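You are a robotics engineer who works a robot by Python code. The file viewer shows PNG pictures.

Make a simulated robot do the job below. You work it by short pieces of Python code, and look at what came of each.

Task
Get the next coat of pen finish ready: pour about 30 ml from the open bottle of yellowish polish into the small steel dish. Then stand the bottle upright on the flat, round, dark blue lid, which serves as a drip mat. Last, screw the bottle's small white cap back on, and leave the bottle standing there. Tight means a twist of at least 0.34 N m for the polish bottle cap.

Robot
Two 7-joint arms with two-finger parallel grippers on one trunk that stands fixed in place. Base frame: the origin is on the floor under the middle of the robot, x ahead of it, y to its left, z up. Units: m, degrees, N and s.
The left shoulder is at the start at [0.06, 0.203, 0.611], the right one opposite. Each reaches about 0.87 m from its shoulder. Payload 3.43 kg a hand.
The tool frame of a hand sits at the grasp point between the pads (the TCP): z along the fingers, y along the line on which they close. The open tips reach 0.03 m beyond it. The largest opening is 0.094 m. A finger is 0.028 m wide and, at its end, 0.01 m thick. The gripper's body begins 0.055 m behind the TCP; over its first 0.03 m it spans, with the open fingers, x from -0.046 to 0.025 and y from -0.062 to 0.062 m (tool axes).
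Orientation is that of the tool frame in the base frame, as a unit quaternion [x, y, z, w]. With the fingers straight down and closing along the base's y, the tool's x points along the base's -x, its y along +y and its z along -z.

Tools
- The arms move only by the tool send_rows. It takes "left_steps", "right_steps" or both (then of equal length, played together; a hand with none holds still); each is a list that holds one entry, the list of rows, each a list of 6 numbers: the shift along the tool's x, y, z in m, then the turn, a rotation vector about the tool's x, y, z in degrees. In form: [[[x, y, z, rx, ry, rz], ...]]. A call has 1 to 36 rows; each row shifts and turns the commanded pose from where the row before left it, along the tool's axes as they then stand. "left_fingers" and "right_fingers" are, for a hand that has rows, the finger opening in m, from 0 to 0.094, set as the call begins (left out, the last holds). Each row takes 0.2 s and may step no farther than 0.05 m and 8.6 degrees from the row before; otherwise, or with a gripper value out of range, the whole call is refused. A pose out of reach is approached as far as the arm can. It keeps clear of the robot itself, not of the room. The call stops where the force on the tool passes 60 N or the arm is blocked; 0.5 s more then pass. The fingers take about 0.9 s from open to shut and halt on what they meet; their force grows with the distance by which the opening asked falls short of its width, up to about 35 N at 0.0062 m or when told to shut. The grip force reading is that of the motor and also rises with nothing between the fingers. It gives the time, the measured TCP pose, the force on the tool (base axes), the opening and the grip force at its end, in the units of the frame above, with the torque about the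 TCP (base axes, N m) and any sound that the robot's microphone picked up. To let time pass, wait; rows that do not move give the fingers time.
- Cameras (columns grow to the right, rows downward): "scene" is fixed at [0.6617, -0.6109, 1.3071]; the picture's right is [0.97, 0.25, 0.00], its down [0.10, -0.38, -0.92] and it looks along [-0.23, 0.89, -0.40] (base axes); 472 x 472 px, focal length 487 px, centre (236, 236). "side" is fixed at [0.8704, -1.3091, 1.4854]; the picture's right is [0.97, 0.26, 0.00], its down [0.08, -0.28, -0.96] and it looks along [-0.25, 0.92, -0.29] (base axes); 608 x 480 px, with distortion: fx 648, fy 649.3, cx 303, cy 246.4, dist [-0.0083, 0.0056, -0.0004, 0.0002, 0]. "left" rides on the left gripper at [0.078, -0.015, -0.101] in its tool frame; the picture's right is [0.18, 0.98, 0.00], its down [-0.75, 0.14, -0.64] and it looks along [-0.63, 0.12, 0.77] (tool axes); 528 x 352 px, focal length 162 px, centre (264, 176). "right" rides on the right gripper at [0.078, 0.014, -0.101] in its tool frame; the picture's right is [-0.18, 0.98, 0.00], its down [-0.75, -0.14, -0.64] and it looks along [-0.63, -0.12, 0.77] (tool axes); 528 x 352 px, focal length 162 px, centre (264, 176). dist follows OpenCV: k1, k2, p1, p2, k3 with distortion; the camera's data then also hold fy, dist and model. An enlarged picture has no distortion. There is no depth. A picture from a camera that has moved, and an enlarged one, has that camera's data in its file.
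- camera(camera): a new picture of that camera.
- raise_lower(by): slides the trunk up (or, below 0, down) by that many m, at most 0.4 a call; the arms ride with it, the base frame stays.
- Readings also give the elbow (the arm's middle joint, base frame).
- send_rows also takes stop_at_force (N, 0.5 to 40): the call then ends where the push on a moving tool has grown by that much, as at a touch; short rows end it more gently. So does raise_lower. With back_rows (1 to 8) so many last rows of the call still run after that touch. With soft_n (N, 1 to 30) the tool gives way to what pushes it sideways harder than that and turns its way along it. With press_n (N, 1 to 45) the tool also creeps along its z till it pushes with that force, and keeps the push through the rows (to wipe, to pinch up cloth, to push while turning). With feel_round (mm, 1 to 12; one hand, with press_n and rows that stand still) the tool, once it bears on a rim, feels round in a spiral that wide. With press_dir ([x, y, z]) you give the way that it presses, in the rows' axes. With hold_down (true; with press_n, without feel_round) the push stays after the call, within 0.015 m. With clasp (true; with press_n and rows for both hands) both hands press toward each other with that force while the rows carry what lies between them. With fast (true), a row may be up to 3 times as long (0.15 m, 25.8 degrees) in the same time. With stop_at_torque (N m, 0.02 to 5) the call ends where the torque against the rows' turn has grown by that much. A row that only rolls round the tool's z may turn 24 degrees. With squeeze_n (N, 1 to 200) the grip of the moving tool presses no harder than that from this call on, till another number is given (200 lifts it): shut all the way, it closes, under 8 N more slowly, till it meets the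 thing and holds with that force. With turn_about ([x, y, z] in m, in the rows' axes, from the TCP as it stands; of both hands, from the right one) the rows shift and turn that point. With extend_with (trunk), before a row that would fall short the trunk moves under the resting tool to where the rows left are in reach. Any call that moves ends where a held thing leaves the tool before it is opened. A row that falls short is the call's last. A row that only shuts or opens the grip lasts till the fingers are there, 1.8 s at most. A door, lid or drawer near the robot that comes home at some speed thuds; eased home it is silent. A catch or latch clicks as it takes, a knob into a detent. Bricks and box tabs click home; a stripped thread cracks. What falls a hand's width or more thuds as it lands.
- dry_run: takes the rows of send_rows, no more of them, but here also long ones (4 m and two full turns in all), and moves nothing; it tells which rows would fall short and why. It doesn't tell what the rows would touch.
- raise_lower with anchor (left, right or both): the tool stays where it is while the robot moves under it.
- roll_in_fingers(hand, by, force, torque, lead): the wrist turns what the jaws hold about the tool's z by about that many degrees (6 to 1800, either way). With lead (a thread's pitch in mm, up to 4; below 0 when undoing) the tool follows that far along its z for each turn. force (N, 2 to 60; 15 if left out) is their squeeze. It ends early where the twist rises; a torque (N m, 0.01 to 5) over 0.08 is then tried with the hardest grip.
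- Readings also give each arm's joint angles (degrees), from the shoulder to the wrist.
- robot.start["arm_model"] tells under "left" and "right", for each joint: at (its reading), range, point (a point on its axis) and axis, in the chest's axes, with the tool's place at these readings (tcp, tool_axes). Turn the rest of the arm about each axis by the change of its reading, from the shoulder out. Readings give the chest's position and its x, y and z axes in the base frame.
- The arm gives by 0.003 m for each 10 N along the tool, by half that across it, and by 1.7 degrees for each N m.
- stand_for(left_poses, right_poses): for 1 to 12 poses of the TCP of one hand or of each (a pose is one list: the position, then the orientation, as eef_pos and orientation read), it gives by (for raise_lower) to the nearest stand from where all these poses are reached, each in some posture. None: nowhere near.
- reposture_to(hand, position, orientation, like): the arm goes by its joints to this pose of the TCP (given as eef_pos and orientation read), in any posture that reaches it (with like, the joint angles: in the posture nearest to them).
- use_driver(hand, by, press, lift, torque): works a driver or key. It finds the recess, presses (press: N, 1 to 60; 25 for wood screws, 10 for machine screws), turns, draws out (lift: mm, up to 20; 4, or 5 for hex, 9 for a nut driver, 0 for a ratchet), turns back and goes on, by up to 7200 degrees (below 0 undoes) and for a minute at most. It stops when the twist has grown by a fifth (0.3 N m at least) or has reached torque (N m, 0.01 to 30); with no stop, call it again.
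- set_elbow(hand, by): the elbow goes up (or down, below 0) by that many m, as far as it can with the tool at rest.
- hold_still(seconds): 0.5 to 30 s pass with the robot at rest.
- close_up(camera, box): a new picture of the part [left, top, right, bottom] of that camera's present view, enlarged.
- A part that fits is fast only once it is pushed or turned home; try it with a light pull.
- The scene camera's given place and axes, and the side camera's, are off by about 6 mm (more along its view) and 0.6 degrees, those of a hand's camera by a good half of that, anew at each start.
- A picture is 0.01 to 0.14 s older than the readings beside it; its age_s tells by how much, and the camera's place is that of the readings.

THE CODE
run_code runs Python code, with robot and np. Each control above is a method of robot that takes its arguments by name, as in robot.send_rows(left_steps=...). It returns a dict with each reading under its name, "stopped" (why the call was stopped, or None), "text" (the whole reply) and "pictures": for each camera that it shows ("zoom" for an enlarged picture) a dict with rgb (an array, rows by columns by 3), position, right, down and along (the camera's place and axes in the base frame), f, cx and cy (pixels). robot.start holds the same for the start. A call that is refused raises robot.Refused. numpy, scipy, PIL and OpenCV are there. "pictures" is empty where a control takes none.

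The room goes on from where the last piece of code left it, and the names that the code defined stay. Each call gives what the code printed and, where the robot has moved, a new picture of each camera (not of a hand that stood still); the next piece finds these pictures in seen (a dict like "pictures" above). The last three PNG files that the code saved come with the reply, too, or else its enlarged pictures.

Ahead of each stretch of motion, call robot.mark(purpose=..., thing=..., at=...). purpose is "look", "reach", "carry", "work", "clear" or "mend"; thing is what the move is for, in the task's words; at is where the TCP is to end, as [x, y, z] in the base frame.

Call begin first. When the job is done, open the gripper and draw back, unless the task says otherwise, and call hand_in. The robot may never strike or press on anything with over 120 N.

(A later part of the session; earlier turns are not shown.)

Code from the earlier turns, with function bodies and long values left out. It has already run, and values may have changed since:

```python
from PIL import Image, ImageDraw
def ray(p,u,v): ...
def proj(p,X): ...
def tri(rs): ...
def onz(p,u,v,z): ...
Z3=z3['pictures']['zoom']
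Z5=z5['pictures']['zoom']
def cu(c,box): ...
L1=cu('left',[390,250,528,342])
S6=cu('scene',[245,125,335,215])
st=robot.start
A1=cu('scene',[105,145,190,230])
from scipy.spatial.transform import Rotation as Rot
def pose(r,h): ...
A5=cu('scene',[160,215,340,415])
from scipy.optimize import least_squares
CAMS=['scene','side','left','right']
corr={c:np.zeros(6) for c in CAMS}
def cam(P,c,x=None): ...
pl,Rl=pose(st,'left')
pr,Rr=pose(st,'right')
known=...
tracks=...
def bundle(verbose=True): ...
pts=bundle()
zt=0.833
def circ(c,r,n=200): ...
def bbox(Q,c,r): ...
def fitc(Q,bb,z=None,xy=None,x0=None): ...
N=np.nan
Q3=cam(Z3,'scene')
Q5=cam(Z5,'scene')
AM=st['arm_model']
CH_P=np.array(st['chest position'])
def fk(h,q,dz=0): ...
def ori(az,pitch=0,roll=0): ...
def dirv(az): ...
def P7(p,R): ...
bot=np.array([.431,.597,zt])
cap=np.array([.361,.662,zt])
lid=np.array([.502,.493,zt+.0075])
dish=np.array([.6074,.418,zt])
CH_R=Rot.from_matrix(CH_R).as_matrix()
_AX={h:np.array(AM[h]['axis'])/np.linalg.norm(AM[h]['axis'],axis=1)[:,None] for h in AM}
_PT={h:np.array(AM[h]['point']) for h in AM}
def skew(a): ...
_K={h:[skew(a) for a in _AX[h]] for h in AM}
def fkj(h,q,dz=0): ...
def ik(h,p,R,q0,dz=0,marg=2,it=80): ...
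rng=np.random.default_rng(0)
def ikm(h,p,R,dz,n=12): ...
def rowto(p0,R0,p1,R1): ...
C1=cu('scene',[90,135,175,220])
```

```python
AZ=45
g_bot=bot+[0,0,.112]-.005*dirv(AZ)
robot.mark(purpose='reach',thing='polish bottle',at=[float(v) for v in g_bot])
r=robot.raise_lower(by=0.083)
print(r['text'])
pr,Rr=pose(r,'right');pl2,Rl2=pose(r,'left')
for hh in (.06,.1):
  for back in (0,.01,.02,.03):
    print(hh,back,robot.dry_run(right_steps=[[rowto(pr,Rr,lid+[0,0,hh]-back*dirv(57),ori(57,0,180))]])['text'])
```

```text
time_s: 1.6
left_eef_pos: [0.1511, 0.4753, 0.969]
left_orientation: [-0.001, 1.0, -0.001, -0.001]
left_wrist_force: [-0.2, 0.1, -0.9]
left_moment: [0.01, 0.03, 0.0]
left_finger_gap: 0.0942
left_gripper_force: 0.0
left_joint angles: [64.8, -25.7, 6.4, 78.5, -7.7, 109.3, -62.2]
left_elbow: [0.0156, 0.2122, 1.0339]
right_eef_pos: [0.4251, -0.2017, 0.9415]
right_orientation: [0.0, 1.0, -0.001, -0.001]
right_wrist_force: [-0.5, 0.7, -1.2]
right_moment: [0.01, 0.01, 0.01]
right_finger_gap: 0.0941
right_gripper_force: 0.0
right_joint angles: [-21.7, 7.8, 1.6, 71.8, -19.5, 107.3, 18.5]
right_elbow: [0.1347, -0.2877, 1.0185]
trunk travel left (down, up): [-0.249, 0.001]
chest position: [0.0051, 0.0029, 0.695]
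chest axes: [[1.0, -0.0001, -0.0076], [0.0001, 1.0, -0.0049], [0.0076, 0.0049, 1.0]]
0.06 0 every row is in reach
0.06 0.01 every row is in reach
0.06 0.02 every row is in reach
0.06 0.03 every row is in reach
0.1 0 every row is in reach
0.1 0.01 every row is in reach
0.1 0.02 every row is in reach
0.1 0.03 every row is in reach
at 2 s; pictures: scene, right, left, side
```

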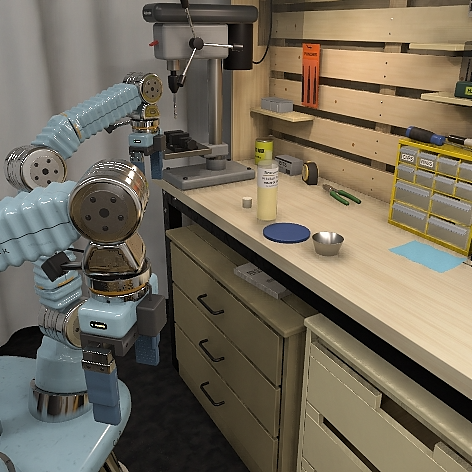

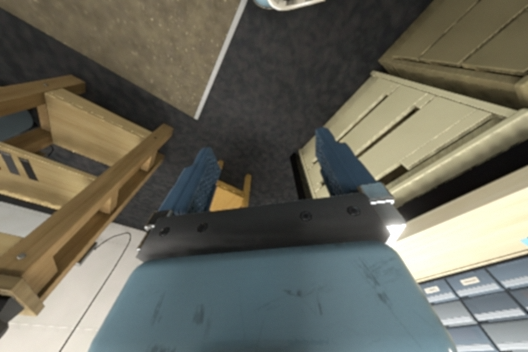

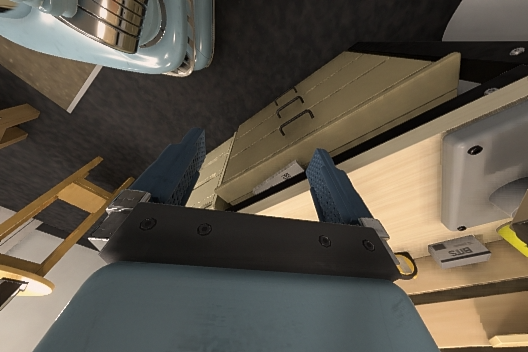

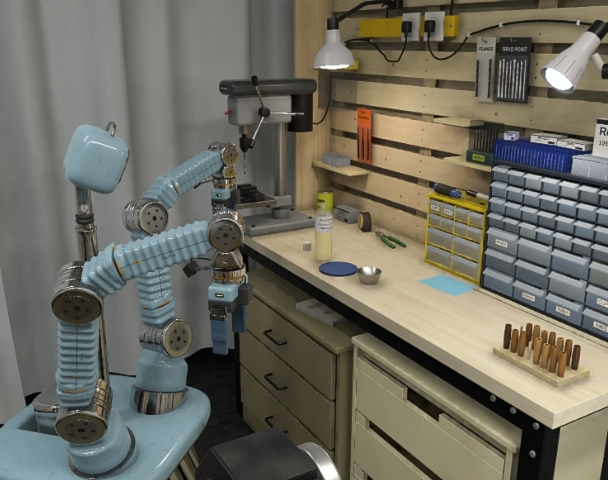

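```python
DZ=.083
last=r
CMD={'left':(pl2.copy(),Rl2.copy()),'right':(pr.copy(),Rr.copy())}
from scipy.spatial.transform import Slerp
def interp(a,b,n,ease=True):
    s=np.linspace(0,1,n+1)[1:]
    if ease: s=.5*s+.5*(3*s**2-2*s**3)
    sl=Slerp([0,1],Rot.from_matrix([a[1],b[1]]))
    return [(a[0]+(b[0]-a[0])*t,sl(min(t,1)).as_matrix()) for t in s]
def seg(a,b,v=.03,w=6,ease=True):
    d=np.linalg.norm(b[0]-a[0]);an=np.degrees(Rot.from_matrix(a[1].T@b[1]).magnitude())
    return interp(a,b,max(1,int(np.ceil(max(d/v,an/w)))),ease)
def rows(a,path):
    out=[]
    for b in path: out.append(rowto(*a,*b));a=b
    return out
def sim(h,path,q=None,every=3):
    q=last[h+'_joint angles'] if q is None else q
    for i,(p,R) in enumerate(path):
        q,e,P=ik(h,p,R,q,DZ)
        if i%every==0 or i==len(path)-1: print(i,p.round(3),q.round(0),round(e,4),'elb',P[3].round(2),'wr',P[5].round(2))
    return q
def show(r,hs=('left',)):
    print('t',r['time_s'],'stopped',r['stopped'])
    for h in hs:
        p,R=pose(r,h)
        print(h,p,'err mm',((p-CMD[h][0])*1000).round(1),'deg',Rot.from_matrix(R@CMD[h][1].T).as_rotvec(degrees=True).round(2),'F',r[h+'_wrist_force'],'M',r[h+'_moment'],'gap',r[h+'_finger_gap'],r[h+'_gripper_force'],'q',r[h+'_joint angles'],'elbow',r[h+'_elbow'])
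    for l in r['text'].split('\n'):
        if not l.startswith(('time_s','left_','right_','trunk travel','chest')): print('  >>',l)
def go(h,path,fingers=None,quiet=False,**kw):
    global last
    a={h+'_steps':[rows(CMD[h],path)]}
    if fingers is not None:a[h+'_fingers']=fingers
    last=robot.send_rows(**a,**kw)
    CMD[h]=path[-1]
    if not quiet or last['stopped']: show(last,(h,))
    return last
Rg=ori(AZ,0,180)
pre=(g_bot-.10*dirv(AZ),Rg)
p1=seg(CMD['left'],pre)
p2=seg(pre,(g_bot,Rg))
def pourpose(th,lip,H=.0685,rl=.0097,off=.005):
    R=ori(AZ,0,180+th)
    return (lip-R@np.array([-H,-rl,off]),R)
pp=pourpose(78,dish+[0,0,.085]);print(pp[0],-pp[1][:,0],-pp[1][:,1])
p3=seg((g_bot,Rg),pp)
sim('left',p1+p2+p3)
print(robot.dry_run(left_steps=[rows(CMD['left'],[pre,(g_bot,Rg),pp])])['text'])
```

```text
[0.5551 0.4633 0.9132] [ 0.6917 -0.6917  0.2079] [ 0.147  -0.147  -0.9781]
0 [0.158 0.477 0.968] [ 65. -26.   7.  79.  -6. 107. -60.] 0.0 elb [0.02 0.22 1.04] wr [0.15 0.47 1.17]
3 [0.19  0.484 0.964] [ 64. -30.   5.  85.   3.  93. -54.] 0.0 elb [0.01 0.2  1.03] wr [0.14 0.46 1.16]
6 [0.231 0.494 0.96 ] [ 63. -35.   4.  96.  12.  71. -49.] 0.0 elb [-0.01  0.16  1.03] wr [0.13 0.43 1.13]
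9 [0.276 0.504 0.954] [ 61. -40.   6. 111.  22.  43. -46.] 0.0 elb [-0.03  0.14  1.02] wr [0.14 0.41 1.07]
12 [0.318 0.514 0.95 ] [ 53. -40.   8. 123.  31.  11. -48.] 0.0 elb [-0.05  0.16  1.02] wr [0.17 0.39 1.01]
15 [0.35  0.521 0.946] [ 36. -34.   5. 130.  32. -20. -46.] 0.0 elb [-0.07  0.22  1.01] wr [0.2  0.38 0.96]
18 [0.392 0.558 0.945] [ 31. -23.   1. 123.  27. -27. -41.] 0.0 elb [-0.03  0.27  1.02] wr [0.25 0.41 0.95]
21 [0.433 0.587 0.944] [ 32. -15.   0. 115.  25. -28. -44.] 0.0 elb [0.02 0.3  1.02] wr [0.29 0.44 0.94]
24 [0.461 0.559 0.937] [ 37. -13.  11. 116.  33. -32. -66.] 0.0 elb [0.03 0.3  1.02] wr [0.32 0.41 0.94]
27 [0.497 0.522 0.928] [ 39.  -8.  21. 116.  41. -40. -94.] 0.0 elb [0.06 0.3  1.02] wr [0.35 0.38 0.93]
30 [0.532 0.487 0.919] [  38.   -3.   28.  114.   46.  -48. -120.] 0.0 elb [0.08 0.32 1.02] wr [0.39 0.34 0.92]
33 [0.555 0.463 0.913] [  35.    2.   31.  112.   48.  -54. -138.] 0.0002 elb [0.11 0.33 1.01] wr [0.41 0.32 0.91]
every row is in reach
at 2 s; pictures: scene, side
```

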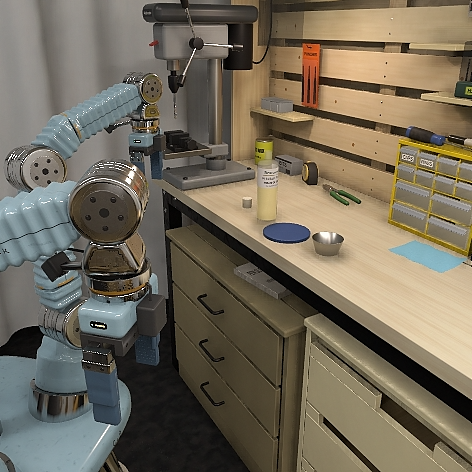

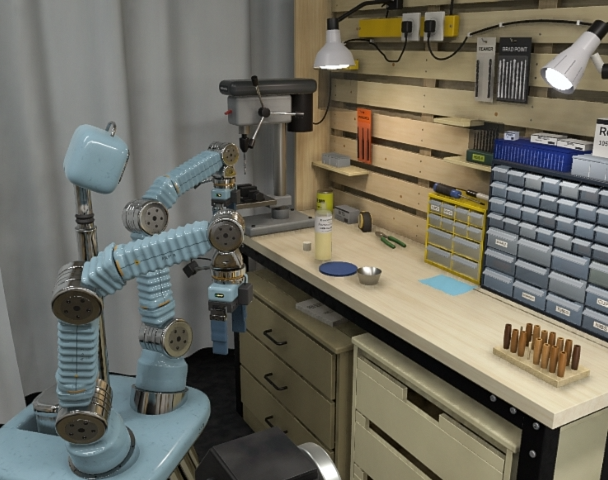

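```python
robot.mark(purpose='reach',thing='polish bottle',at=[float(v) for v in g_bot])
go('left',p1,fingers=.094)
```

```text
t 6.2 stopped None
left [0.3556 0.5217 0.9449] err mm [-1.2 -1.1 -0.1] deg [-0.03  0.07 -0.1 ] F [0.6, 0.8, -0.5] M [-0.01, -0.02, 0.02] gap 0.0942 0.1 q [34.4, -33.5, 4.2, 131.7, 30.0, -25.4, -42.7] elbow [-0.0709, 0.222, 1.0136]
  >> left joints allow a turn about the tool's z of: [250.0, -330.0]
at 6 s; pictures: scene, left, side
```

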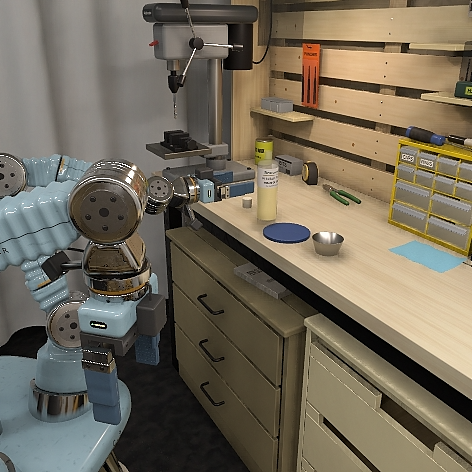

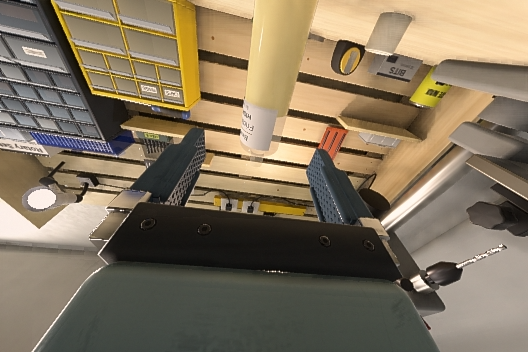

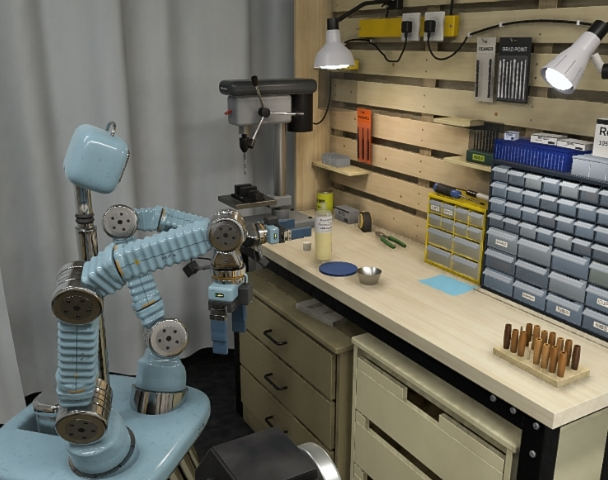

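```python
def overlay(Q,curves,name,s=2,rot=False):
    im=Image.fromarray(Q['rgb'].astype(np.uint8));im=im.resize((im.width*s,im.height*s),Image.LANCZOS);d=ImageDraw.Draw(im)
    for c in curves:
        uv=proj(Q,c)*s
        for u,v in uv[::3] if len(uv)>20 else uv: d.ellipse([u-.8,v-.8,u+.8,v+.8],fill=(255,0,0))
    if rot: im=im.rotate(180)
    im.save(name)
L4=cu('left',[160,0,415,170]);L5=cu('left',[320,0,455,90]);S7=cu('scene',[190,150,280,240])
r_pre=last
overlay(cam(L4,'left'),[circ(bot+[0,0,h],rr) for h,rr in((0,.027),(.089,.027),(.14,.027),(.1805,.0097))]+[circ(cap,.0134),circ(cap+[0,0,.0255],.0134)],'o1.png')
overlay(cam(L5,'left'),[circ(cap,.0134),circ(cap+[0,0,.0255],.0134),np.array([pts['corner'],pts['sq']])],'o2.png')
p,R=pose(last,'left')
overlay(cam(S7,'scene'),[np.array([p+R@[a,b,.03] for a in(-.014,.014) for b in(-.057,-.047,.047,.057)])],'o3.png')
```

```text
at 6 s; pictures: o1.png, o2.png, o3.png
```

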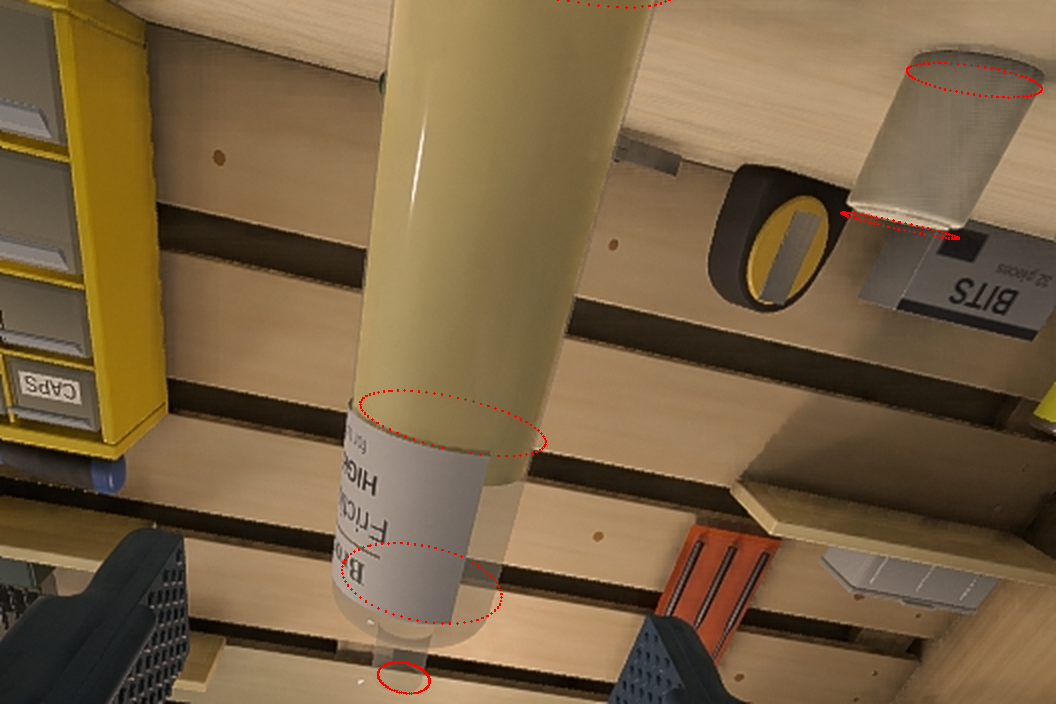

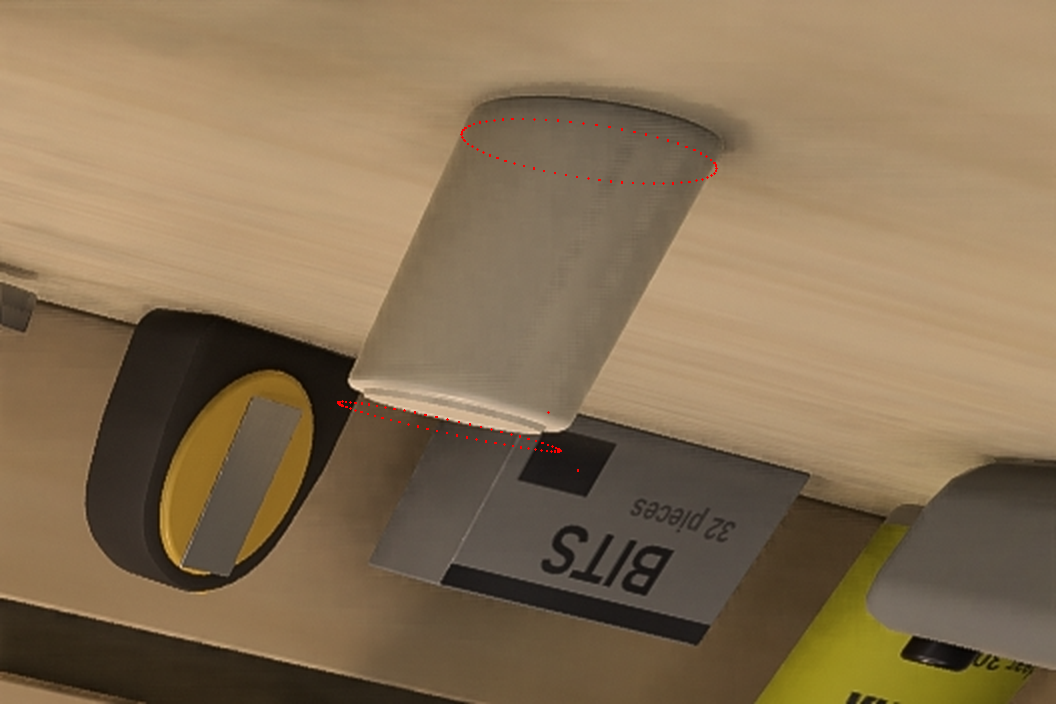

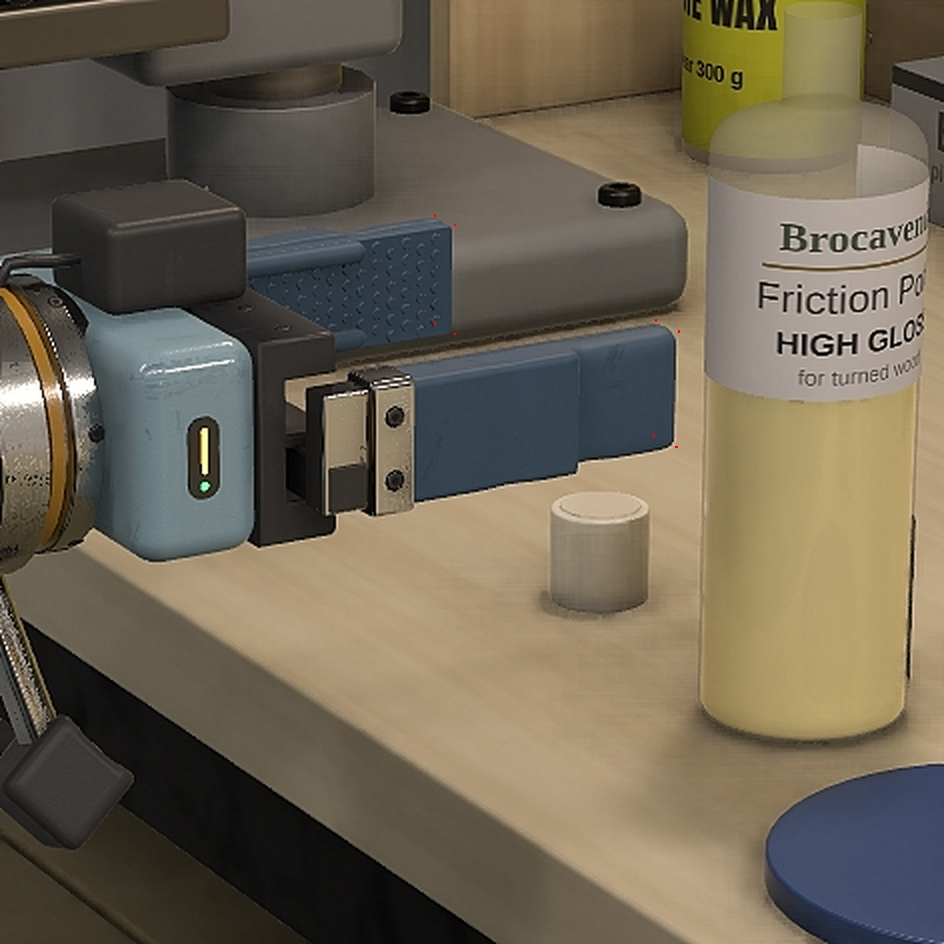

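```python
print(proj(cam(L4,'left'),np.array([pts['hole'],pts['hole2']]))*2)
tracks['sq'].append((L5,'left',(283.5,231)))
tracks['top']=[(L5,'left',(220.5,292)),(S6,'scene',(245,197)),(L1,'left',(316,194))]
tracks['screw'].append((L5,'left',(468,328)))
tracks['hole2'].append((L4,'left',(306.7,122.5)))
tracks['captop'].append((L5,'left',(227.5,208)))
tracks['necktop'].append((L4,'left',(199,339.5)))
p,R=pose(r_pre,'left')
known+=[(S7,'scene',(226.5,140.5),p+R@[0,.047,.03]),(S7,'scene',(338,194.5),p+R@[0,-.057,.03])]
print(proj(cam(L4,'left'),np.array([p+R@[.014,-.0471,.03],p+R@[.014,.0471,.03]]))*2)
pts=bundle()
def axd(Q,uv,xy):
    o,d=ray(Q,*uv);d=d[:2]/np.linalg.norm(d[:2]);e=np.array(xy)-o[:2];return abs(d[0]*e[1]-d[1]*e[0])
def fitcyl(obs,x0):
    s=least_squares(lambda x:[axd(Q,uv,x[:2])-x[2] for Q,uv in obs],x0,x_scale=.01);return s.x,(s.fun*1000).round(2)
QL4=cam(L4,'left');QL5=cam(L5,'left');QS7=cam(S7,'scene');Q3=cam(Z3,'scene');Q5=cam(Z5,'scene')
h2=lambda Q,l:[(Q,(u/2,v/2)) for u,v in l]
fb=fitcyl(h2(QL4,[(391,10),(357,340),(335,560),(654,10),(575,300),(523,480)])+h2(QS7,[(699,690),(705,400),(917,420),(907,700)]),[.43,.6,.027]);print('bottle',fb)
fc=fitcyl(h2(QL5,[(462,132),(362,350),(712,175),(590,392)])+h2(QS7,[(551,550),(648,550)]),[.36,.66,.0134]);print('cap',fc)
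print('bottle base z',fitc(Q3,[168,N,287,447],xy=fb[0]),'cap base z',fitc(Q3,[85,N,140,375],xy=fc[0]),fitc(QL5,[N,48,362,N],xy=fc[0]),'neck',fitc(Q3,[217,30,262,N],xy=fb[0]))
def oncyl(Q,uv,xy,r):
    o,d=ray(Q,*uv);e=o[:2]-xy[:2];a=d[:2]@d[:2];b=e@d[:2];t=(-b-np.sqrt(b*b-a*(e@e-r*r)))/a;return o+t*d
print('level',oncyl(QL4,(245,243),fb[0],.026),'label',oncyl(QL4,(243,228.5),fb[0],.027),oncyl(QS7,(405,200.5),fb[0],.027))
o,d=ray(QS7,35,424);c=p+R@[.078,-.015,-.101];t=(c-o)[:2]@d[:2]/(d[:2]@d[:2]);print('cam low',R.T@(o+t*d-p))
```

```text
[[537.9793 374.8965]
 [615.1974 249.4215]]
[[223.3735 530.2968]
 [668.9176 607.2823]]
scene [-1.1  4.1 -1.1] [ 0.1  -0.05 -0.29]
side [-1.6 -0.8 -6. ] [-0.33  0.33 -0.15]
left [-0.3 -1.9  3.4] [ 0.18 -0.22  0.26]
right [ 0. -0.  0.] [-0.  0.  0.]
h1f [0.2362 0.6524 0.5318] [1.6 3.1 2.6] [[0.5, -0.2], [0.3, -0.3], [-0.3, -0.7]]
h1n [0.3137 0.5745 0.5316] [1.6 3.1 2.5] [[0.3, -0.6], [0.2, 0.2], [-0.3, -0.6]]
h2f [0.2368 0.6506 0.3629] [1.9 3.6 3.3] [[0.9, -0.2], [-0.3, -0.1], [-0.2, -0.5]]
h2n [0.3143 0.5733 0.3636] [1.9 3.5 3.2] [[0.3, 0.1], [-0.1, -0.1], [-0.0, -0.1]]
h3f [0.2366 0.6501 0.1899] [2.3 4.1 4.1] [[-0.1, 0.1], [-0.1, 0.0], [0.1, 0.2]]
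bxf [0.3373 0.609  0.6595] [1.4 2.9 2.1] [[-0.2, 0.4], [0.1, -0.2], [0.1, 0.1]]
bxn [0.4872 0.4932 0.6611] [1.4 3.1 2.1] [[0.3, 0.9], [-0.3, -0.8], [0.1, 0.0]]
corner [0.4349 1.004  0.8347] [1.  4.3 1.7] [[0.3, 0.9], [-1.2, 0.3], [1.0, 0.9]]
sq [0.4214 1.0167 0.846 ] [1.  4.3 1.6] [[-0.2, -0.5], [0.2, -0.0], [0.1, -0.3], [0.2, 0.5]]
screw [0.3041 0.931  0.8715] [0.9 3.8 1.3] [[-0.1, 0.3], [0.8, 0.3], [0.2, 0.3], [0.8, 0.8]]
captop [0.3607 0.6651 0.8585] [0.8 2.9 1.2] [[-0.1, -0.2], [-0.2, -0.5], [-0.1, -0.3]]
lidtop [0.5037 0.4881 0.8428] [ 3.3 18.3  7.2] [[-0.0, 0.0], [0.0, -0.0]]
dishtop [0.6082 0.4176 0.8668] [ 1.6 12.8  5.2] [[0.0, -0.0], [-0.0, 0.0]]
necktop [0.4318 0.5947 1.0138] [0.9 2.6 1.1] [[0.1, 1.0], [-0.4, -1.6], [-0.3, -0.6]]
hole [0.6338 0.9202 0.9736] [ 1.8 21.1  4.9] [[-0.1, -0.5], [0.0, 0.5]]
hole2 [0.6104 0.9416 0.8861] [1.3 4.6 1.8] [[-0.1, 0.3], [0.2, 0.2], [0.2, 0.7]]
top [0.4353 1.0037 0.8829] [1.1 4.3 1.5] [[-0.3, -0.0], [-0.1, -1.4], [-0.2, -0.9]]
known [[-1.0, -1.4], [-0.6, -0.7], [-1.3, 3.4], [-0.0, 0.1], [0.3, 0.3], [-0.2, 0.8], [-0.0, -0.1], [-0.1, 0.9]] 10.449372940052468
bottle (array([0.4318, 0.5948, 0.0266]), array([-0.33,  0.06,  0.25,  0.4 ,  0.27, -0.68, -0.05,  0.07, -0.12,  0.14]))
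cap (array([0.3612, 0.6653, 0.0133]), array([ 0.02,  0.14,  0.2 , -0.01, -0.19, -0.16]))
bottle base z (np.float64(0.8342), np.float64(0.0271), array([-0.3, -0.3, -0. ])) cap base z (np.float64(0.832), np.float64(0.0133), array([0.2, 0.2, 0. ])) (np.float64(0.832), np.float64(0.0131), array([ 0., -0.])) neck (np.float64(1.0145), np.float64(0.0097), array([-0.3, -0. , -0.3]))
level [0.4065 0.5889 0.9313] label [0.4067 0.5847 0.9232] [0.4364 0.5682 0.9239]
cam low [ 0.1036 -0.0119 -0.1075]
at 6 s; pictures: none, as the robot has not moved
```

```python
L6=cu('left',[125,100,395,280]);R6=cu('right',[125,100,395,280])
overlay(L6,[],'o1.png');overlay(R6,[],'o2.png')
for h,P in (('left',L6),('right',R6)):
    p,R=pose(last,h);print(R.T@(P['position']-p),R.T@P['right'],R.T@P['along'])
```

```text
[ 0.0755 -0.0156 -0.1011] [ 0.1845  0.9828 -0.001 ] [-0.6304  0.119   0.7671]
[ 0.0785  0.0128 -0.1001] [-0.1833  0.9831  0.0008] [-0.6309 -0.1183  0.7668]
at 6 s; pictures: o1.png, o2.png
```

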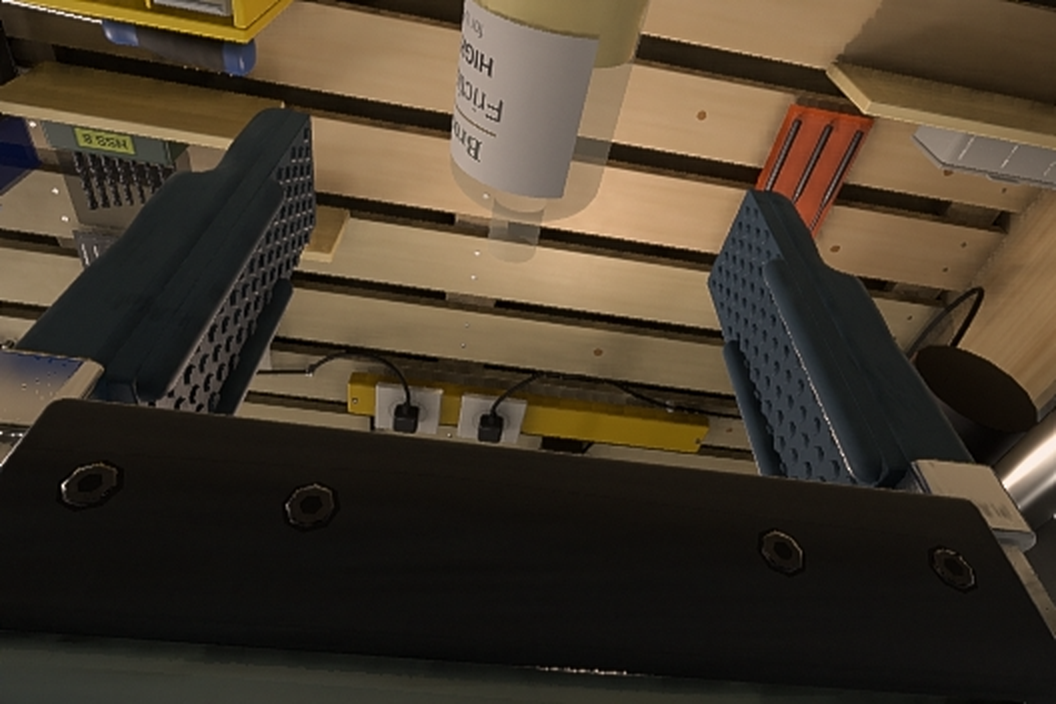

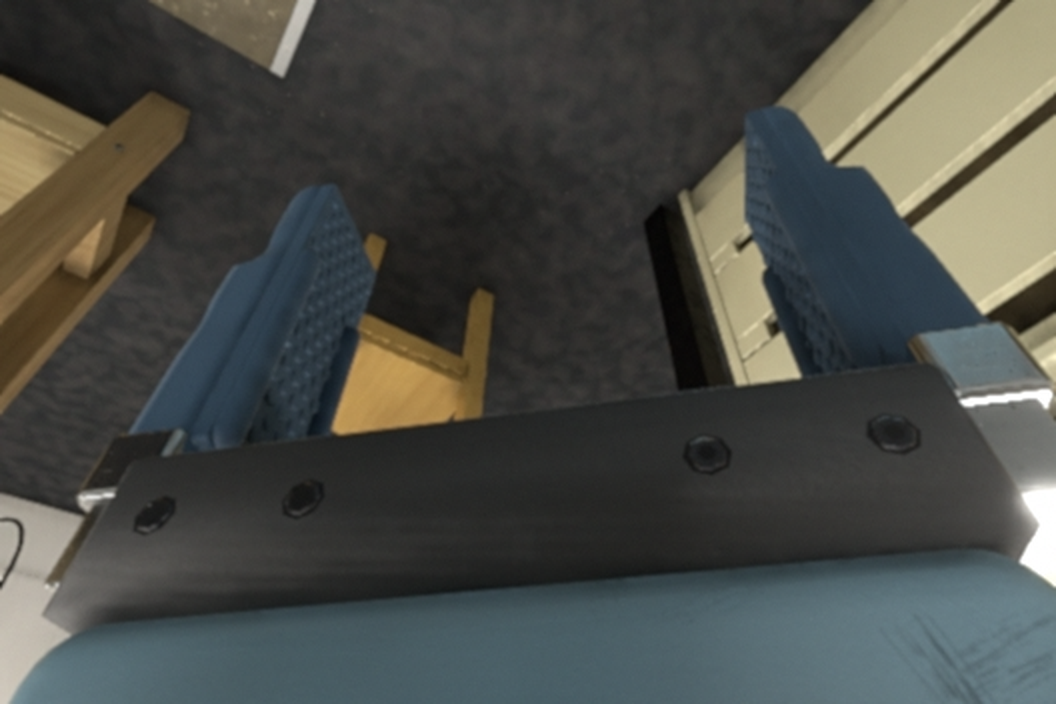

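```python
sym={'tipA':([.014,.047,.03],{'left':((310,112),(750,190)),'right':((337,184),(745,112))}),
'tipB':([-.014,.047,.03],{'left':((316,226),(708,282)),'right':((376,273),(746,222))}),
'scrI':([.02,.016,-.063],{'left':((310,505),(781,552)),'right':((303,498),(708,454))}),
'scrO':([.02,.03,-.063],{'left':((90,484),(953,568)),'right':((154,514),(894,433))})}
symP={'left':(L6,pose(last,'left')),'right':(R6,pose(last,'right'))}
def bundle(verbose=True):
    names=list(tracks);sn=list(sym);ns=3*len(sn)
    X0=[tri([ray(cam(P,c),*uv) for P,c,uv in tracks[n]])[0] for n in names]
    x0=np.concatenate([corr[c] for c in CAMS]+X0+[sym[n][0] for n in sn])
    def res(x):
        cs={c:x[6*i:6*i+6] for i,c in enumerate(CAMS)};r=[]
        for c in CAMS:
            k=1 if c in('scene','side') else .55
            r+=list(cs[c]/(k*np.array([.004,.004,.007,.007,.007,.007])))
        for P,c,uv,X in known:
            Q=cam(P,c,cs[c]);d=(X-Q['position'])@Q['along']
            r+=list((proj(Q,X)[0]-uv)/Q['f']*d/.0012)
        for i,n in enumerate(names):
            X=x[24+3*i:27+3*i]
            for P,c,uv in tracks[n]:
                r+=list((proj(cam(P,c,cs[c]),X)[0]-uv)/1.5)
        S=x[-ns:].reshape(-1,3)
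        r+=list((S[0]-[.014,.047,.03])/.002)+list((S[1]-S[0]*[-1,1,1])/.0003)
        for i,n in enumerate(sn):
            for h,(P,(p,R)) in symP.items():
                uv=proj(cam(P,h,cs[h]),np.array([p+R@(S[i]*[1,-1,1]),p+R@S[i]]))
                r+=list((uv-np.array(sym[n][1][h])/2).ravel()/1.0)
        return np.array(r)
    s=least_squares(res,x0,loss='soft_l1',f_scale=2)
    C=np.linalg.inv(s.jac.T@s.jac);sd=np.sqrt(np.diag(C))
    for i,c in enumerate(CAMS):
        corr[c]=s.x[6*i:6*i+6]
        print(c,(corr[c][:3]*1000).round(1),np.degrees(corr[c][3:]).round(2))
    out={}
    for i,n in enumerate(names):
        out[n]=s.x[24+3*i:27+3*i]
        if verbose: print(n,out[n].round(4),(sd[24+3*i:27+3*i]*1000).round(1),[ (proj(cam(P,c),out[n])[0]-uv).round(1).tolist() for P,c,uv in tracks[n]])
    print('known',[(proj(cam(P,c),X)[0]-uv).round(1).tolist() for P,c,uv,X in known],s.cost)
    print(s.x[-ns:].reshape(-1,3),s.fun[-32:].round(1))
    return out
pts=bundle()
QL4=cam(L4,'left');QL5=cam(L5,'left');QS7=cam(S7,'scene');Q3=cam(Z3,'scene');Q5=cam(Z5,'scene')
fb=fitcyl(h2(QL4,[(391,10),(357,340),(335,560),(654,10),(575,300),(523,480)])+h2(QS7,[(699,690),(705,400),(917,420),(907,700)]),[.43,.6,.027]);print('bottle',fb)
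fc=fitcyl(h2(QL5,[(462,132),(362,350),(712,175),(590,392)])+h2(QS7,[(551,550),(648,550)]),[.36,.66,.0134]);print('cap',fc)
print('bottle base z',fitc(Q3,[168,N,287,447],xy=fb[0]),'cap base z',fitc(Q3,[85,N,140,375],xy=fc[0]),fitc(QL5,[N,48,362,N],xy=fc[0]),'neck',fitc(Q3,[217,30,262,N],xy=fb[0]))
print('level',oncyl(QL4,(245,243),fb[0],.026),'label',oncyl(QL4,(243,228.5),fb[0],.027),oncyl(QS7,(405,200.5),fb[0],.027))
```

```text
scene [-1.3  3.8 -0.4] [ 0.09 -0.05 -0.32]
side [-1.8 -1.7 -7. ] [-0.36  0.33 -0.18]
left [ 5.1 -3.9  4.4] [ 0.16 -0.14  0.15]
right [ 2.   0.6 -3.7] [ 0.02 -0.07 -0.03]
h1f [0.2344 0.6586 0.5283] [1.4 2.1 2.2] [[0.6, -0.3], [0.2, -0.2], [-0.3, -0.8]]
h1n [0.3122 0.5805 0.5281] [1.4 2.1 2. ] [[0.4, -0.8], [0.2, 0.2], [-0.4, -0.8]]
h2f [0.235  0.6567 0.3586] [1.7 2.6 2.8] [[0.9, -0.3], [-0.3, 0.0], [-0.2, -0.6]]
h2n [0.3129 0.5793 0.3594] [1.7 2.6 2.6] [[0.4, -0.1], [-0.1, -0.0], [-0.1, -0.3]]
h3f [0.2349 0.6562 0.185 ] [2.  3.2 3.5] [[0.0, -0.1], [-0.1, 0.1], [0.0, 0.2]]
bxf [0.3357 0.6152 0.6565] [1.3 1.8 1.7] [[-0.1, 0.2], [0.1, -0.2], [0.0, 0.0]]
bxn [0.4862 0.4993 0.658 ] [1.4 2.  1.7] [[0.4, 0.6], [-0.2, -0.8], [0.0, -0.2]]
corner [0.4335 1.0127 0.832 ] [0.9 2.8 1.3] [[0.3, 1.0], [-1.3, 0.5], [1.0, 0.9]]
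sq [0.4199 1.0255 0.8434] [0.8 2.7 1.1] [[-0.2, -0.4], [0.2, 0.2], [0.2, -0.2], [0.3, 0.7]]
screw [0.302  0.939  0.8689] [0.5 2.4 0.9] [[0.1, 0.2], [0.8, 0.7], [0.1, 0.4], [0.4, 0.9]]
captop [0.359  0.6718 0.8562] [0.5 1.7 0.7] [[-0.1, -0.5], [-0.3, -0.6], [-0.2, -0.5]]
lidtop [0.503  0.4919 0.8414] [ 3.3 18.3  7.2] [[0.0, -0.0], [-0.0, 0.0]]
dishtop [0.6078 0.421  0.8656] [ 1.6 12.8  5.1] [[0.0, -0.1], [-0.0, 0.1]]
necktop [0.4303 0.6009 1.0123] [0.8 1.4 0.9] [[-0.1, 0.8], [-0.5, -1.8], [-0.5, -1.2]]
hole [0.6334 0.9254 0.9724] [ 1.8 21.1  4.9] [[-0.0, -0.4], [0.0, 0.4]]
hole2 [0.6098 0.9492 0.884 ] [1.2 3.6 1.5] [[-0.2, 0.4], [0.3, 0.1], [0.2, 0.7]]
top [0.4339 1.0124 0.8804] [0.9 2.8 1.1] [[-0.1, -0.0], [-0.1, -1.2], [-0.2, -0.7]]
known [[-1.2, -1.6], [-0.6, -0.9], [-1.2, 3.0], [0.0, -0.1], [0.3, 0.1], [-0.5, 2.0], [0.2, -0.2], [0.2, 0.9]] 19.24363892198085
[[ 0.0141  0.0482  0.0304]
 [-0.014   0.0483  0.0303]
 [ 0.0253  0.0215 -0.0648]
 [ 0.0254  0.0392 -0.0649]] [ 0.3  0.8 -0.3 -1.4 -0.8 -0.2  0.8  0.7  0.  -0.2 -0.4  0.7  0.   0.9 -0.6 -1.5  0.   0.3  0.2 -0.2  0.2 -0.1  0.  -0.   0.1 -0.1  0.1  0.1  0.  -0.2  0.
  0.2]
bottle (array([0.4305, 0.601 , 0.0268]), array([-0.18,  0.07,  0.12,  0.29,  0.29, -0.56, -0.09,  0.07, -0.16,  0.14]))
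cap (array([0.3595, 0.672 , 0.0134]), array([ 0.05,  0.13,  0.19,  0.02, -0.22, -0.18]))
bottle base z (np.float64(0.8319), np.float64(0.0272), array([-0.4, -0.3, -0. ])) cap base z (np.float64(0.8295), np.float64(0.0134), array([0.2, 0.2, 0. ])) (np.float64(0.8296), np.float64(0.0132), array([ 0., -0.])) neck (np.float64(1.013), np.float64(0.0097), array([-0.1, -0. , -0.2]))
level [0.4051 0.5954 0.9299] label [0.4053 0.5911 0.9217] [0.4351 0.5744 0.9219]
at 6 s; pictures: none, as the robot has not moved
```

```python
zt=.830
bot=np.array([.4305,.601,zt]);cap=np.array([.3595,.672,zt])
for h in (.0075,.008):
    l=fitc(Q5,[15.5,148,271,246],z=zt+h);print('lid',l,bbox(Q5,l[0]-[0,0,h],l[1]))
d=fitc(Q5,[279,198,451,265],z=zt+.0337);print('dish',d,fitc(Q5,[297,N,421,329],xy=d[0]))
lid=l[0].copy();dish=d[0]-[0,0,.0337]
g_bot=bot+[0,0,.115]-.004*dirv(AZ)
robot.mark(purpose='reach',thing='polish bottle',at=[float(v) for v in g_bot])
go('left',seg(CMD['left'],(g_bot,Rg),v=.017))
L7=cu('left',[150,0,414,220]);p,R=pose(last,'left');print('bottle in tool',R.T@(bot+[0,0,.115]-p))
overlay(cam(L7,'left'),[circ(bot+[0,0,h],rr) for h,rr in((.05,.027),(.0918,.027),(.1425,.027),(.1825,.0097))],'o1.png')
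```

```text
lid (array([0.5011, 0.5026, 0.8375]), np.float64(0.059), array([ 0., -0., -0.,  0.])) [ 14.9883 162.3008 270.045  261.4695]
lid (array([0.5013, 0.5014, 0.838 ]), np.float64(0.0589), array([ 0., -0., -0.,  0.])) [ 15.0971 163.3088 269.9546 262.4906]
dish (array([0.6074, 0.4258, 0.8637]), np.float64(0.0359), array([ 0.1, -0.2, -0.1,  0.2])) (np.float64(0.83), np.float64(0.0263), array([-0.4, -0.3, -0.1]))
t 8.1 stopped None
left [0.4257 0.5943 0.9455] err mm [-2.  -3.9  0.5] deg [-0.06 -0.29 -0.1 ] F [0.2, 0.5, -0.6] M [0.01, -0.04, 0.02] gap 0.0942 0.1 q [30.8, -16.6, -1.9, 116.1, 22.5, -26.2, -37.8] elbow [0.0034, 0.2893, 1.0229]
  >> left joints allow a turn about the tool's z of: [240.0, -320.0]
bottle in tool [0.0005 0.0014 0.0081]
at 8 s; pictures: scene, left, side, o1.png
```

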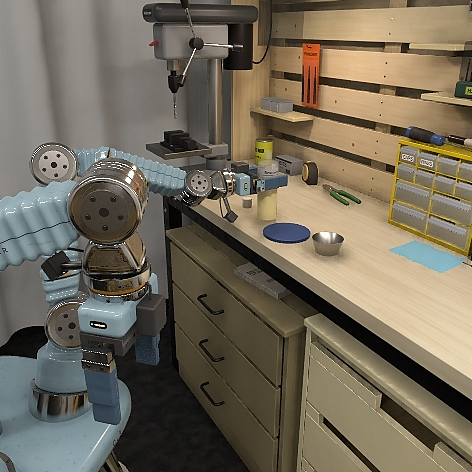

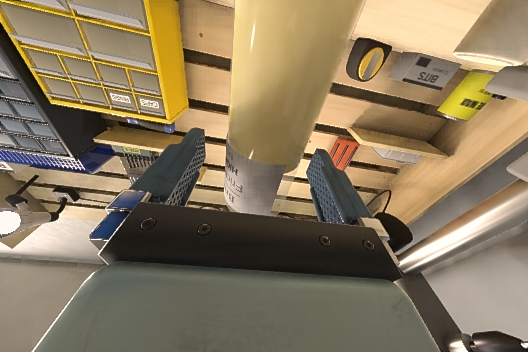

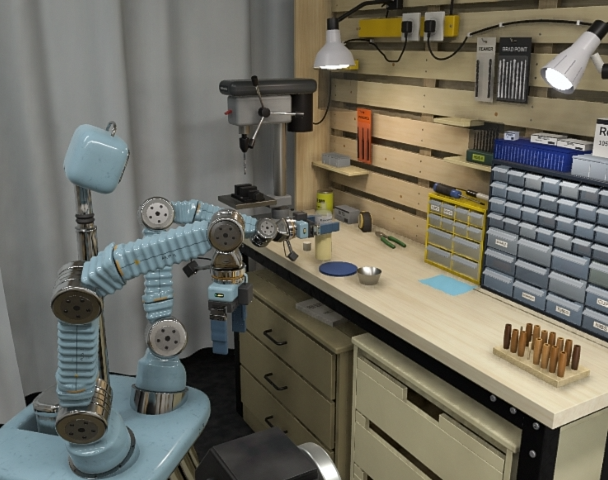

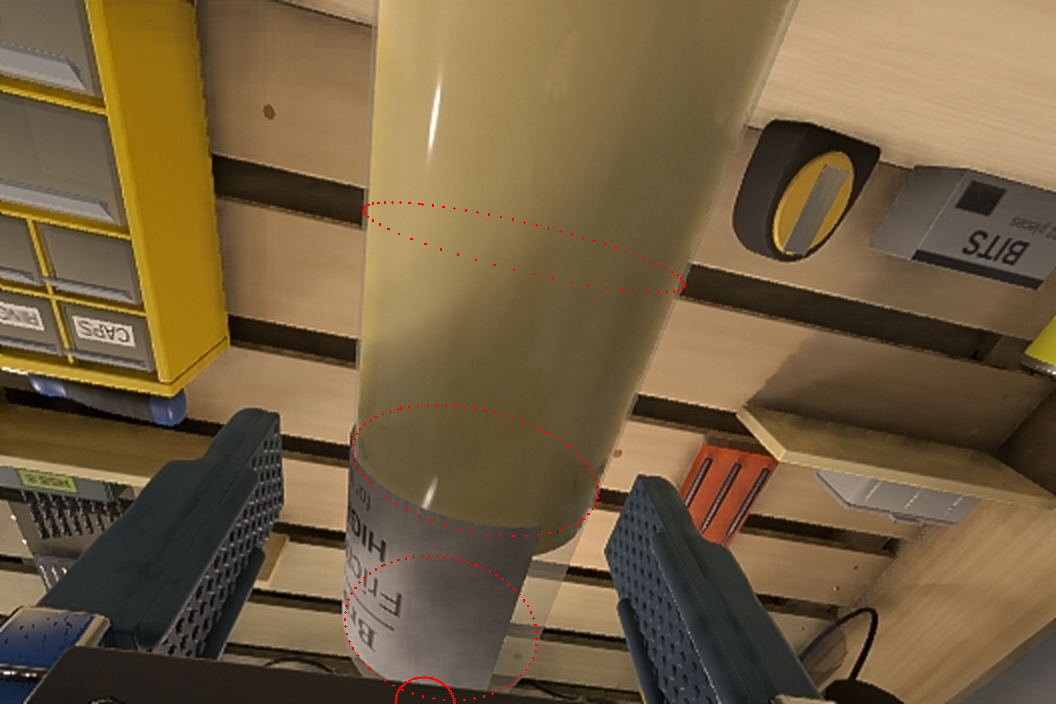

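```python
go('left',[CMD['left']]*2,fingers=0.0,squeeze_n=22)
def rprof(h,Ri=.0262,rn=.0087,h0=.146,h1=.160):
    t=np.clip((h-h0)/(h1-h0),0,1);return rn+(Ri-rn)*np.sqrt(1-t**2)**1.2
def vol(th,head=0,H=.1825,rn=.0087,Ri=.0262):
    h=np.linspace(.002,H,2000);r=rprof(h,Ri,rn);t=np.radians(th)
    y=-rn+((H-h)*np.cos(t)+head)/np.sin(t);u=np.clip(y/r,-1,1)
    return np.trapezoid(r*r*(np.arccos(-u)+u*np.sqrt(1-u*u)),h)*1e6
print('V0',np.pi*.0262**2*.098*1e6)
for th in range(70,88): print(th,round(vol(th),1),round(vol(th,.002),1))
S8=cu('scene',[228,145,308,225]);L8=cu('left',[150,0,414,220])
r_grip=last
overlay(cam(S8,'scene'),[circ(bot+[0,0,h],float(rprof(h))+.0009) for h in (0.002,.1,.146,.153,.158,.16,.1825)],'o1.png')
overlay(cam(L8,'left'),[circ(bot+[0,0,h],rr) for h,rr in((.05,.027),(.0918,.027),(.1,.0262),(.1425,.027),(.1825,.0097))],'o2.png')
```

```text
t 10.1 stopped None
left [0.4267 0.5958 0.9471] err mm [-1.  -2.4  2.1] deg [ 0.04  0.11 -0.03] F [-0.2, 0.3, -0.4] M [0.04, -0.01, 0.01] gap 0.0556 20.6 q [31.1, -16.5, -1.7, 115.8, 22.9, -25.9, -38.4] elbow [0.0095, 0.2892, 1.0229]
  >> left joints allow a turn about the tool's z of: [240.0, -320.0]
V0 211.33845639075744
70 303.1 309.7
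71 299.7 306.7
72 295.9 303.4
73 291.6 299.7
74 286.8 295.5
75 281.3 290.7
76 275.1 285.3
77 267.8 278.9
78 259.3 271.5
79 249.3 262.8
80 237.6 252.3
81 224.9 240.2
82 211.4 227.3
83 197.5 213.7
84 183.2 199.7
85 168.6 185.3
86 154.0 170.7
87 139.4 156.0
at 10 s; pictures: scene, left, side, o1.png, o2.png
```

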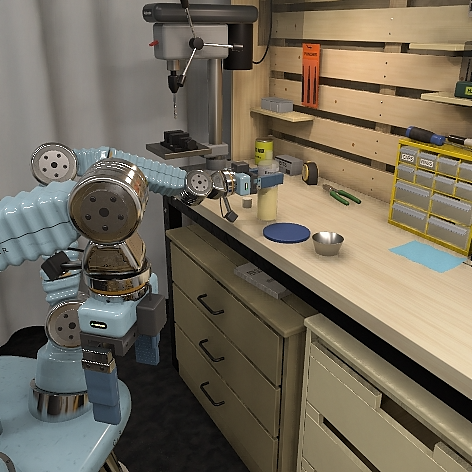

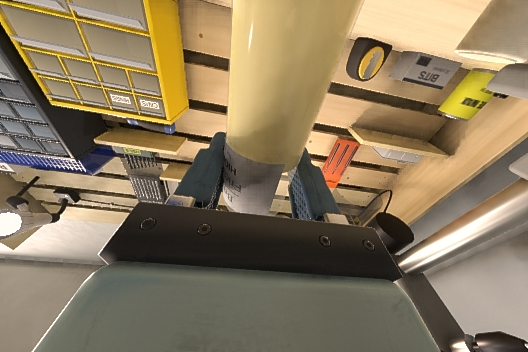

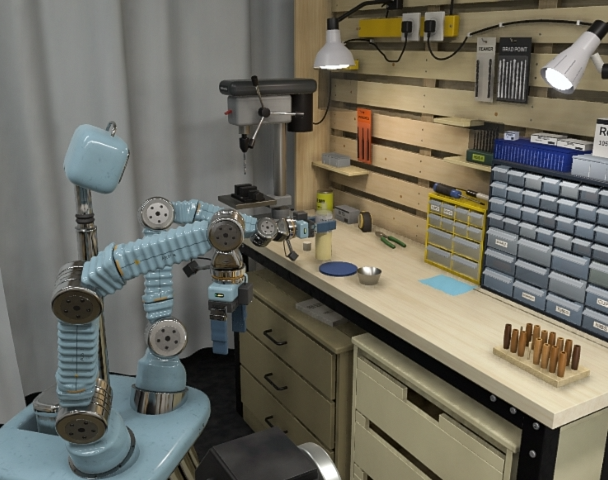

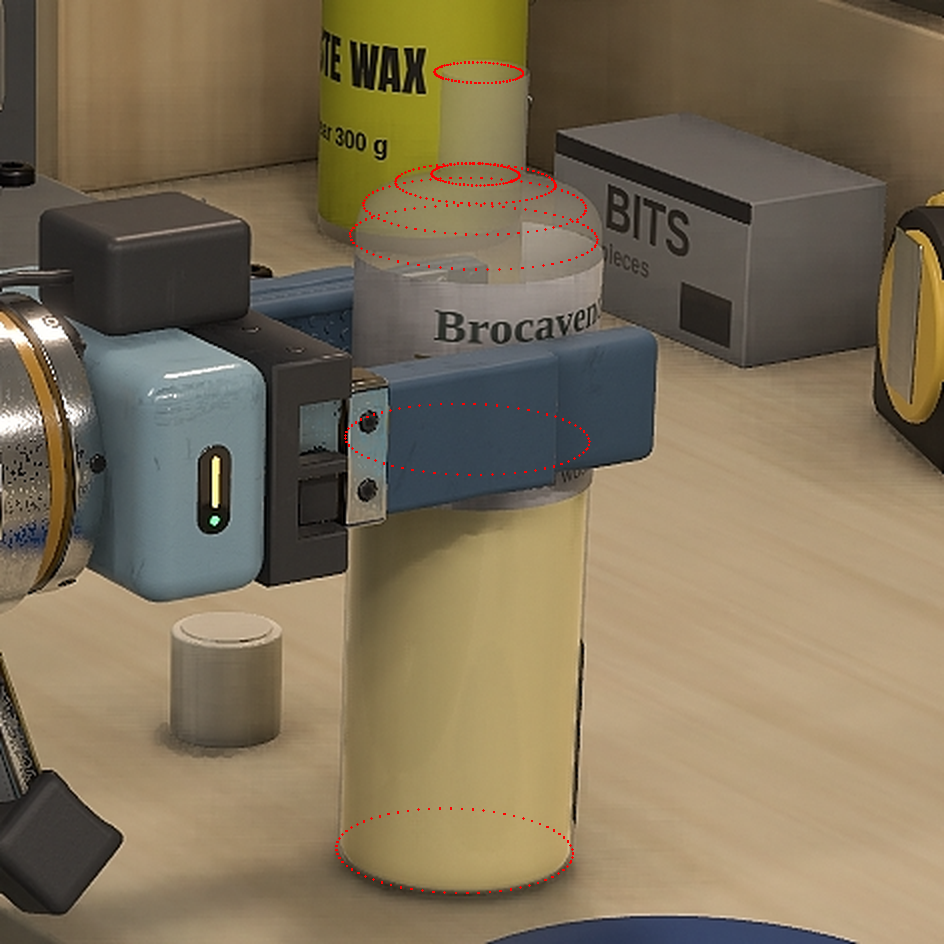

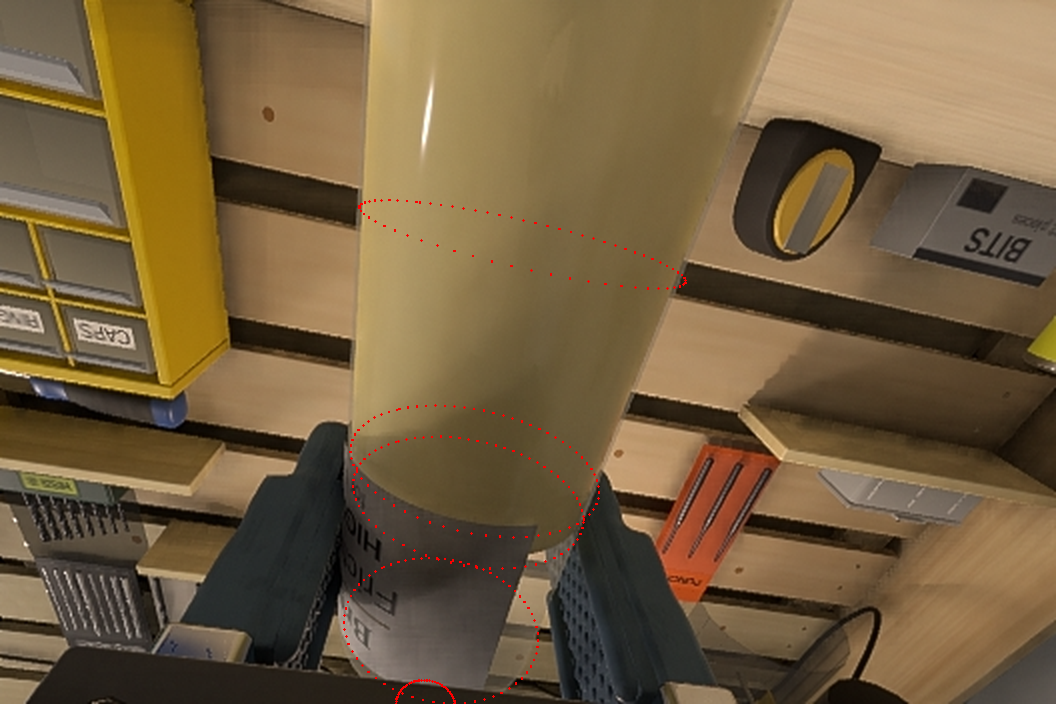

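```python
XB=.116;HB=.1825;ZB=.008
LIP=np.array([XB-HB,-.0095,ZB]);BASE=np.array([XB,0,ZB])
pd=dirv(AZ-90)
def ppose(th,lipz=None):
    t=np.radians(th);R=ori(AZ,0,180+th)
    lip=dish-.009*pd;lip[2]=max(.897,.854+HB*np.cos(t)+.0178*np.sin(t)) if lipz is None else lipz
    return (lip-R@LIP,R)
def bpose(th,xy,low):
    R=ori(AZ,0,180+th);b=np.array([xy[0],xy[1],low+.0273*np.sin(np.radians(th))]);return (b-R@BASE,R)
sm=lambda s:(lambda s:3*s*s-2*s**3)(np.clip(s,0,1))
b0=CMD['left'][0]+CMD['left'][1]@BASE
e=ppose(78);b1=e[0]+e[1]@BASE;print(b0,b1)
n=32;path=[]
for i in range(1,n+1):
    s=sm((i-2)/(n-2));path.append(bpose(78*s,b0+(b1-b0)*s,b0[2]+(.854-b0[2])*sm(i/5)))
print(path[-1][0],e[0])
robot.mark(purpose='carry',thing='polish bottle to the steel dish',at=[float(v) for v in e[0]])
go('left',path)
def bcirc(p,R,h,r):
    t=np.linspace(0,2*np.pi,150);return p+(np.stack([XB-h+0*t,r*np.cos(t),ZB+r*np.sin(t)],1))@R.T
p,R=pose(last,'left')
S9=cu('scene',[250,165,360,275]);D9=cu('side',[300,215,390,295])
cv=[bcirc(p,R,HB,.0097),bcirc(p,R,0.002,.027),circ(dish+[0,0,.0337],.0359)]
overlay(cam(S9,'scene'),cv,'o1.png');overlay(cam(D9,'side'),cv,'o2.png')
```

```text
[0.4333 0.6038 0.829 ] [0.4734 0.5598 0.8807]
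[0.548  0.4739 0.9048] [0.548  0.4739 0.9048]
t 16.9 stopped None
left [0.5467 0.4705 0.9072] err mm [-1.3 -3.4  2.4] deg [ 0.05 -0.23 -0.05] F [0.6, -0.7, -3.2] M [-0.1, -0.06, -0.01] gap 0.0556 19.8 q [43.0, -0.5, 36.3, 115.2, 45.9, -52.9, -134.4] elbow [0.0937, 0.3229, 1.017]
  >> left joints allow a turn about the tool's z of: [30.0, -300.0]
at 17 s; pictures: scene, left, side, o1.png, o2.png
```

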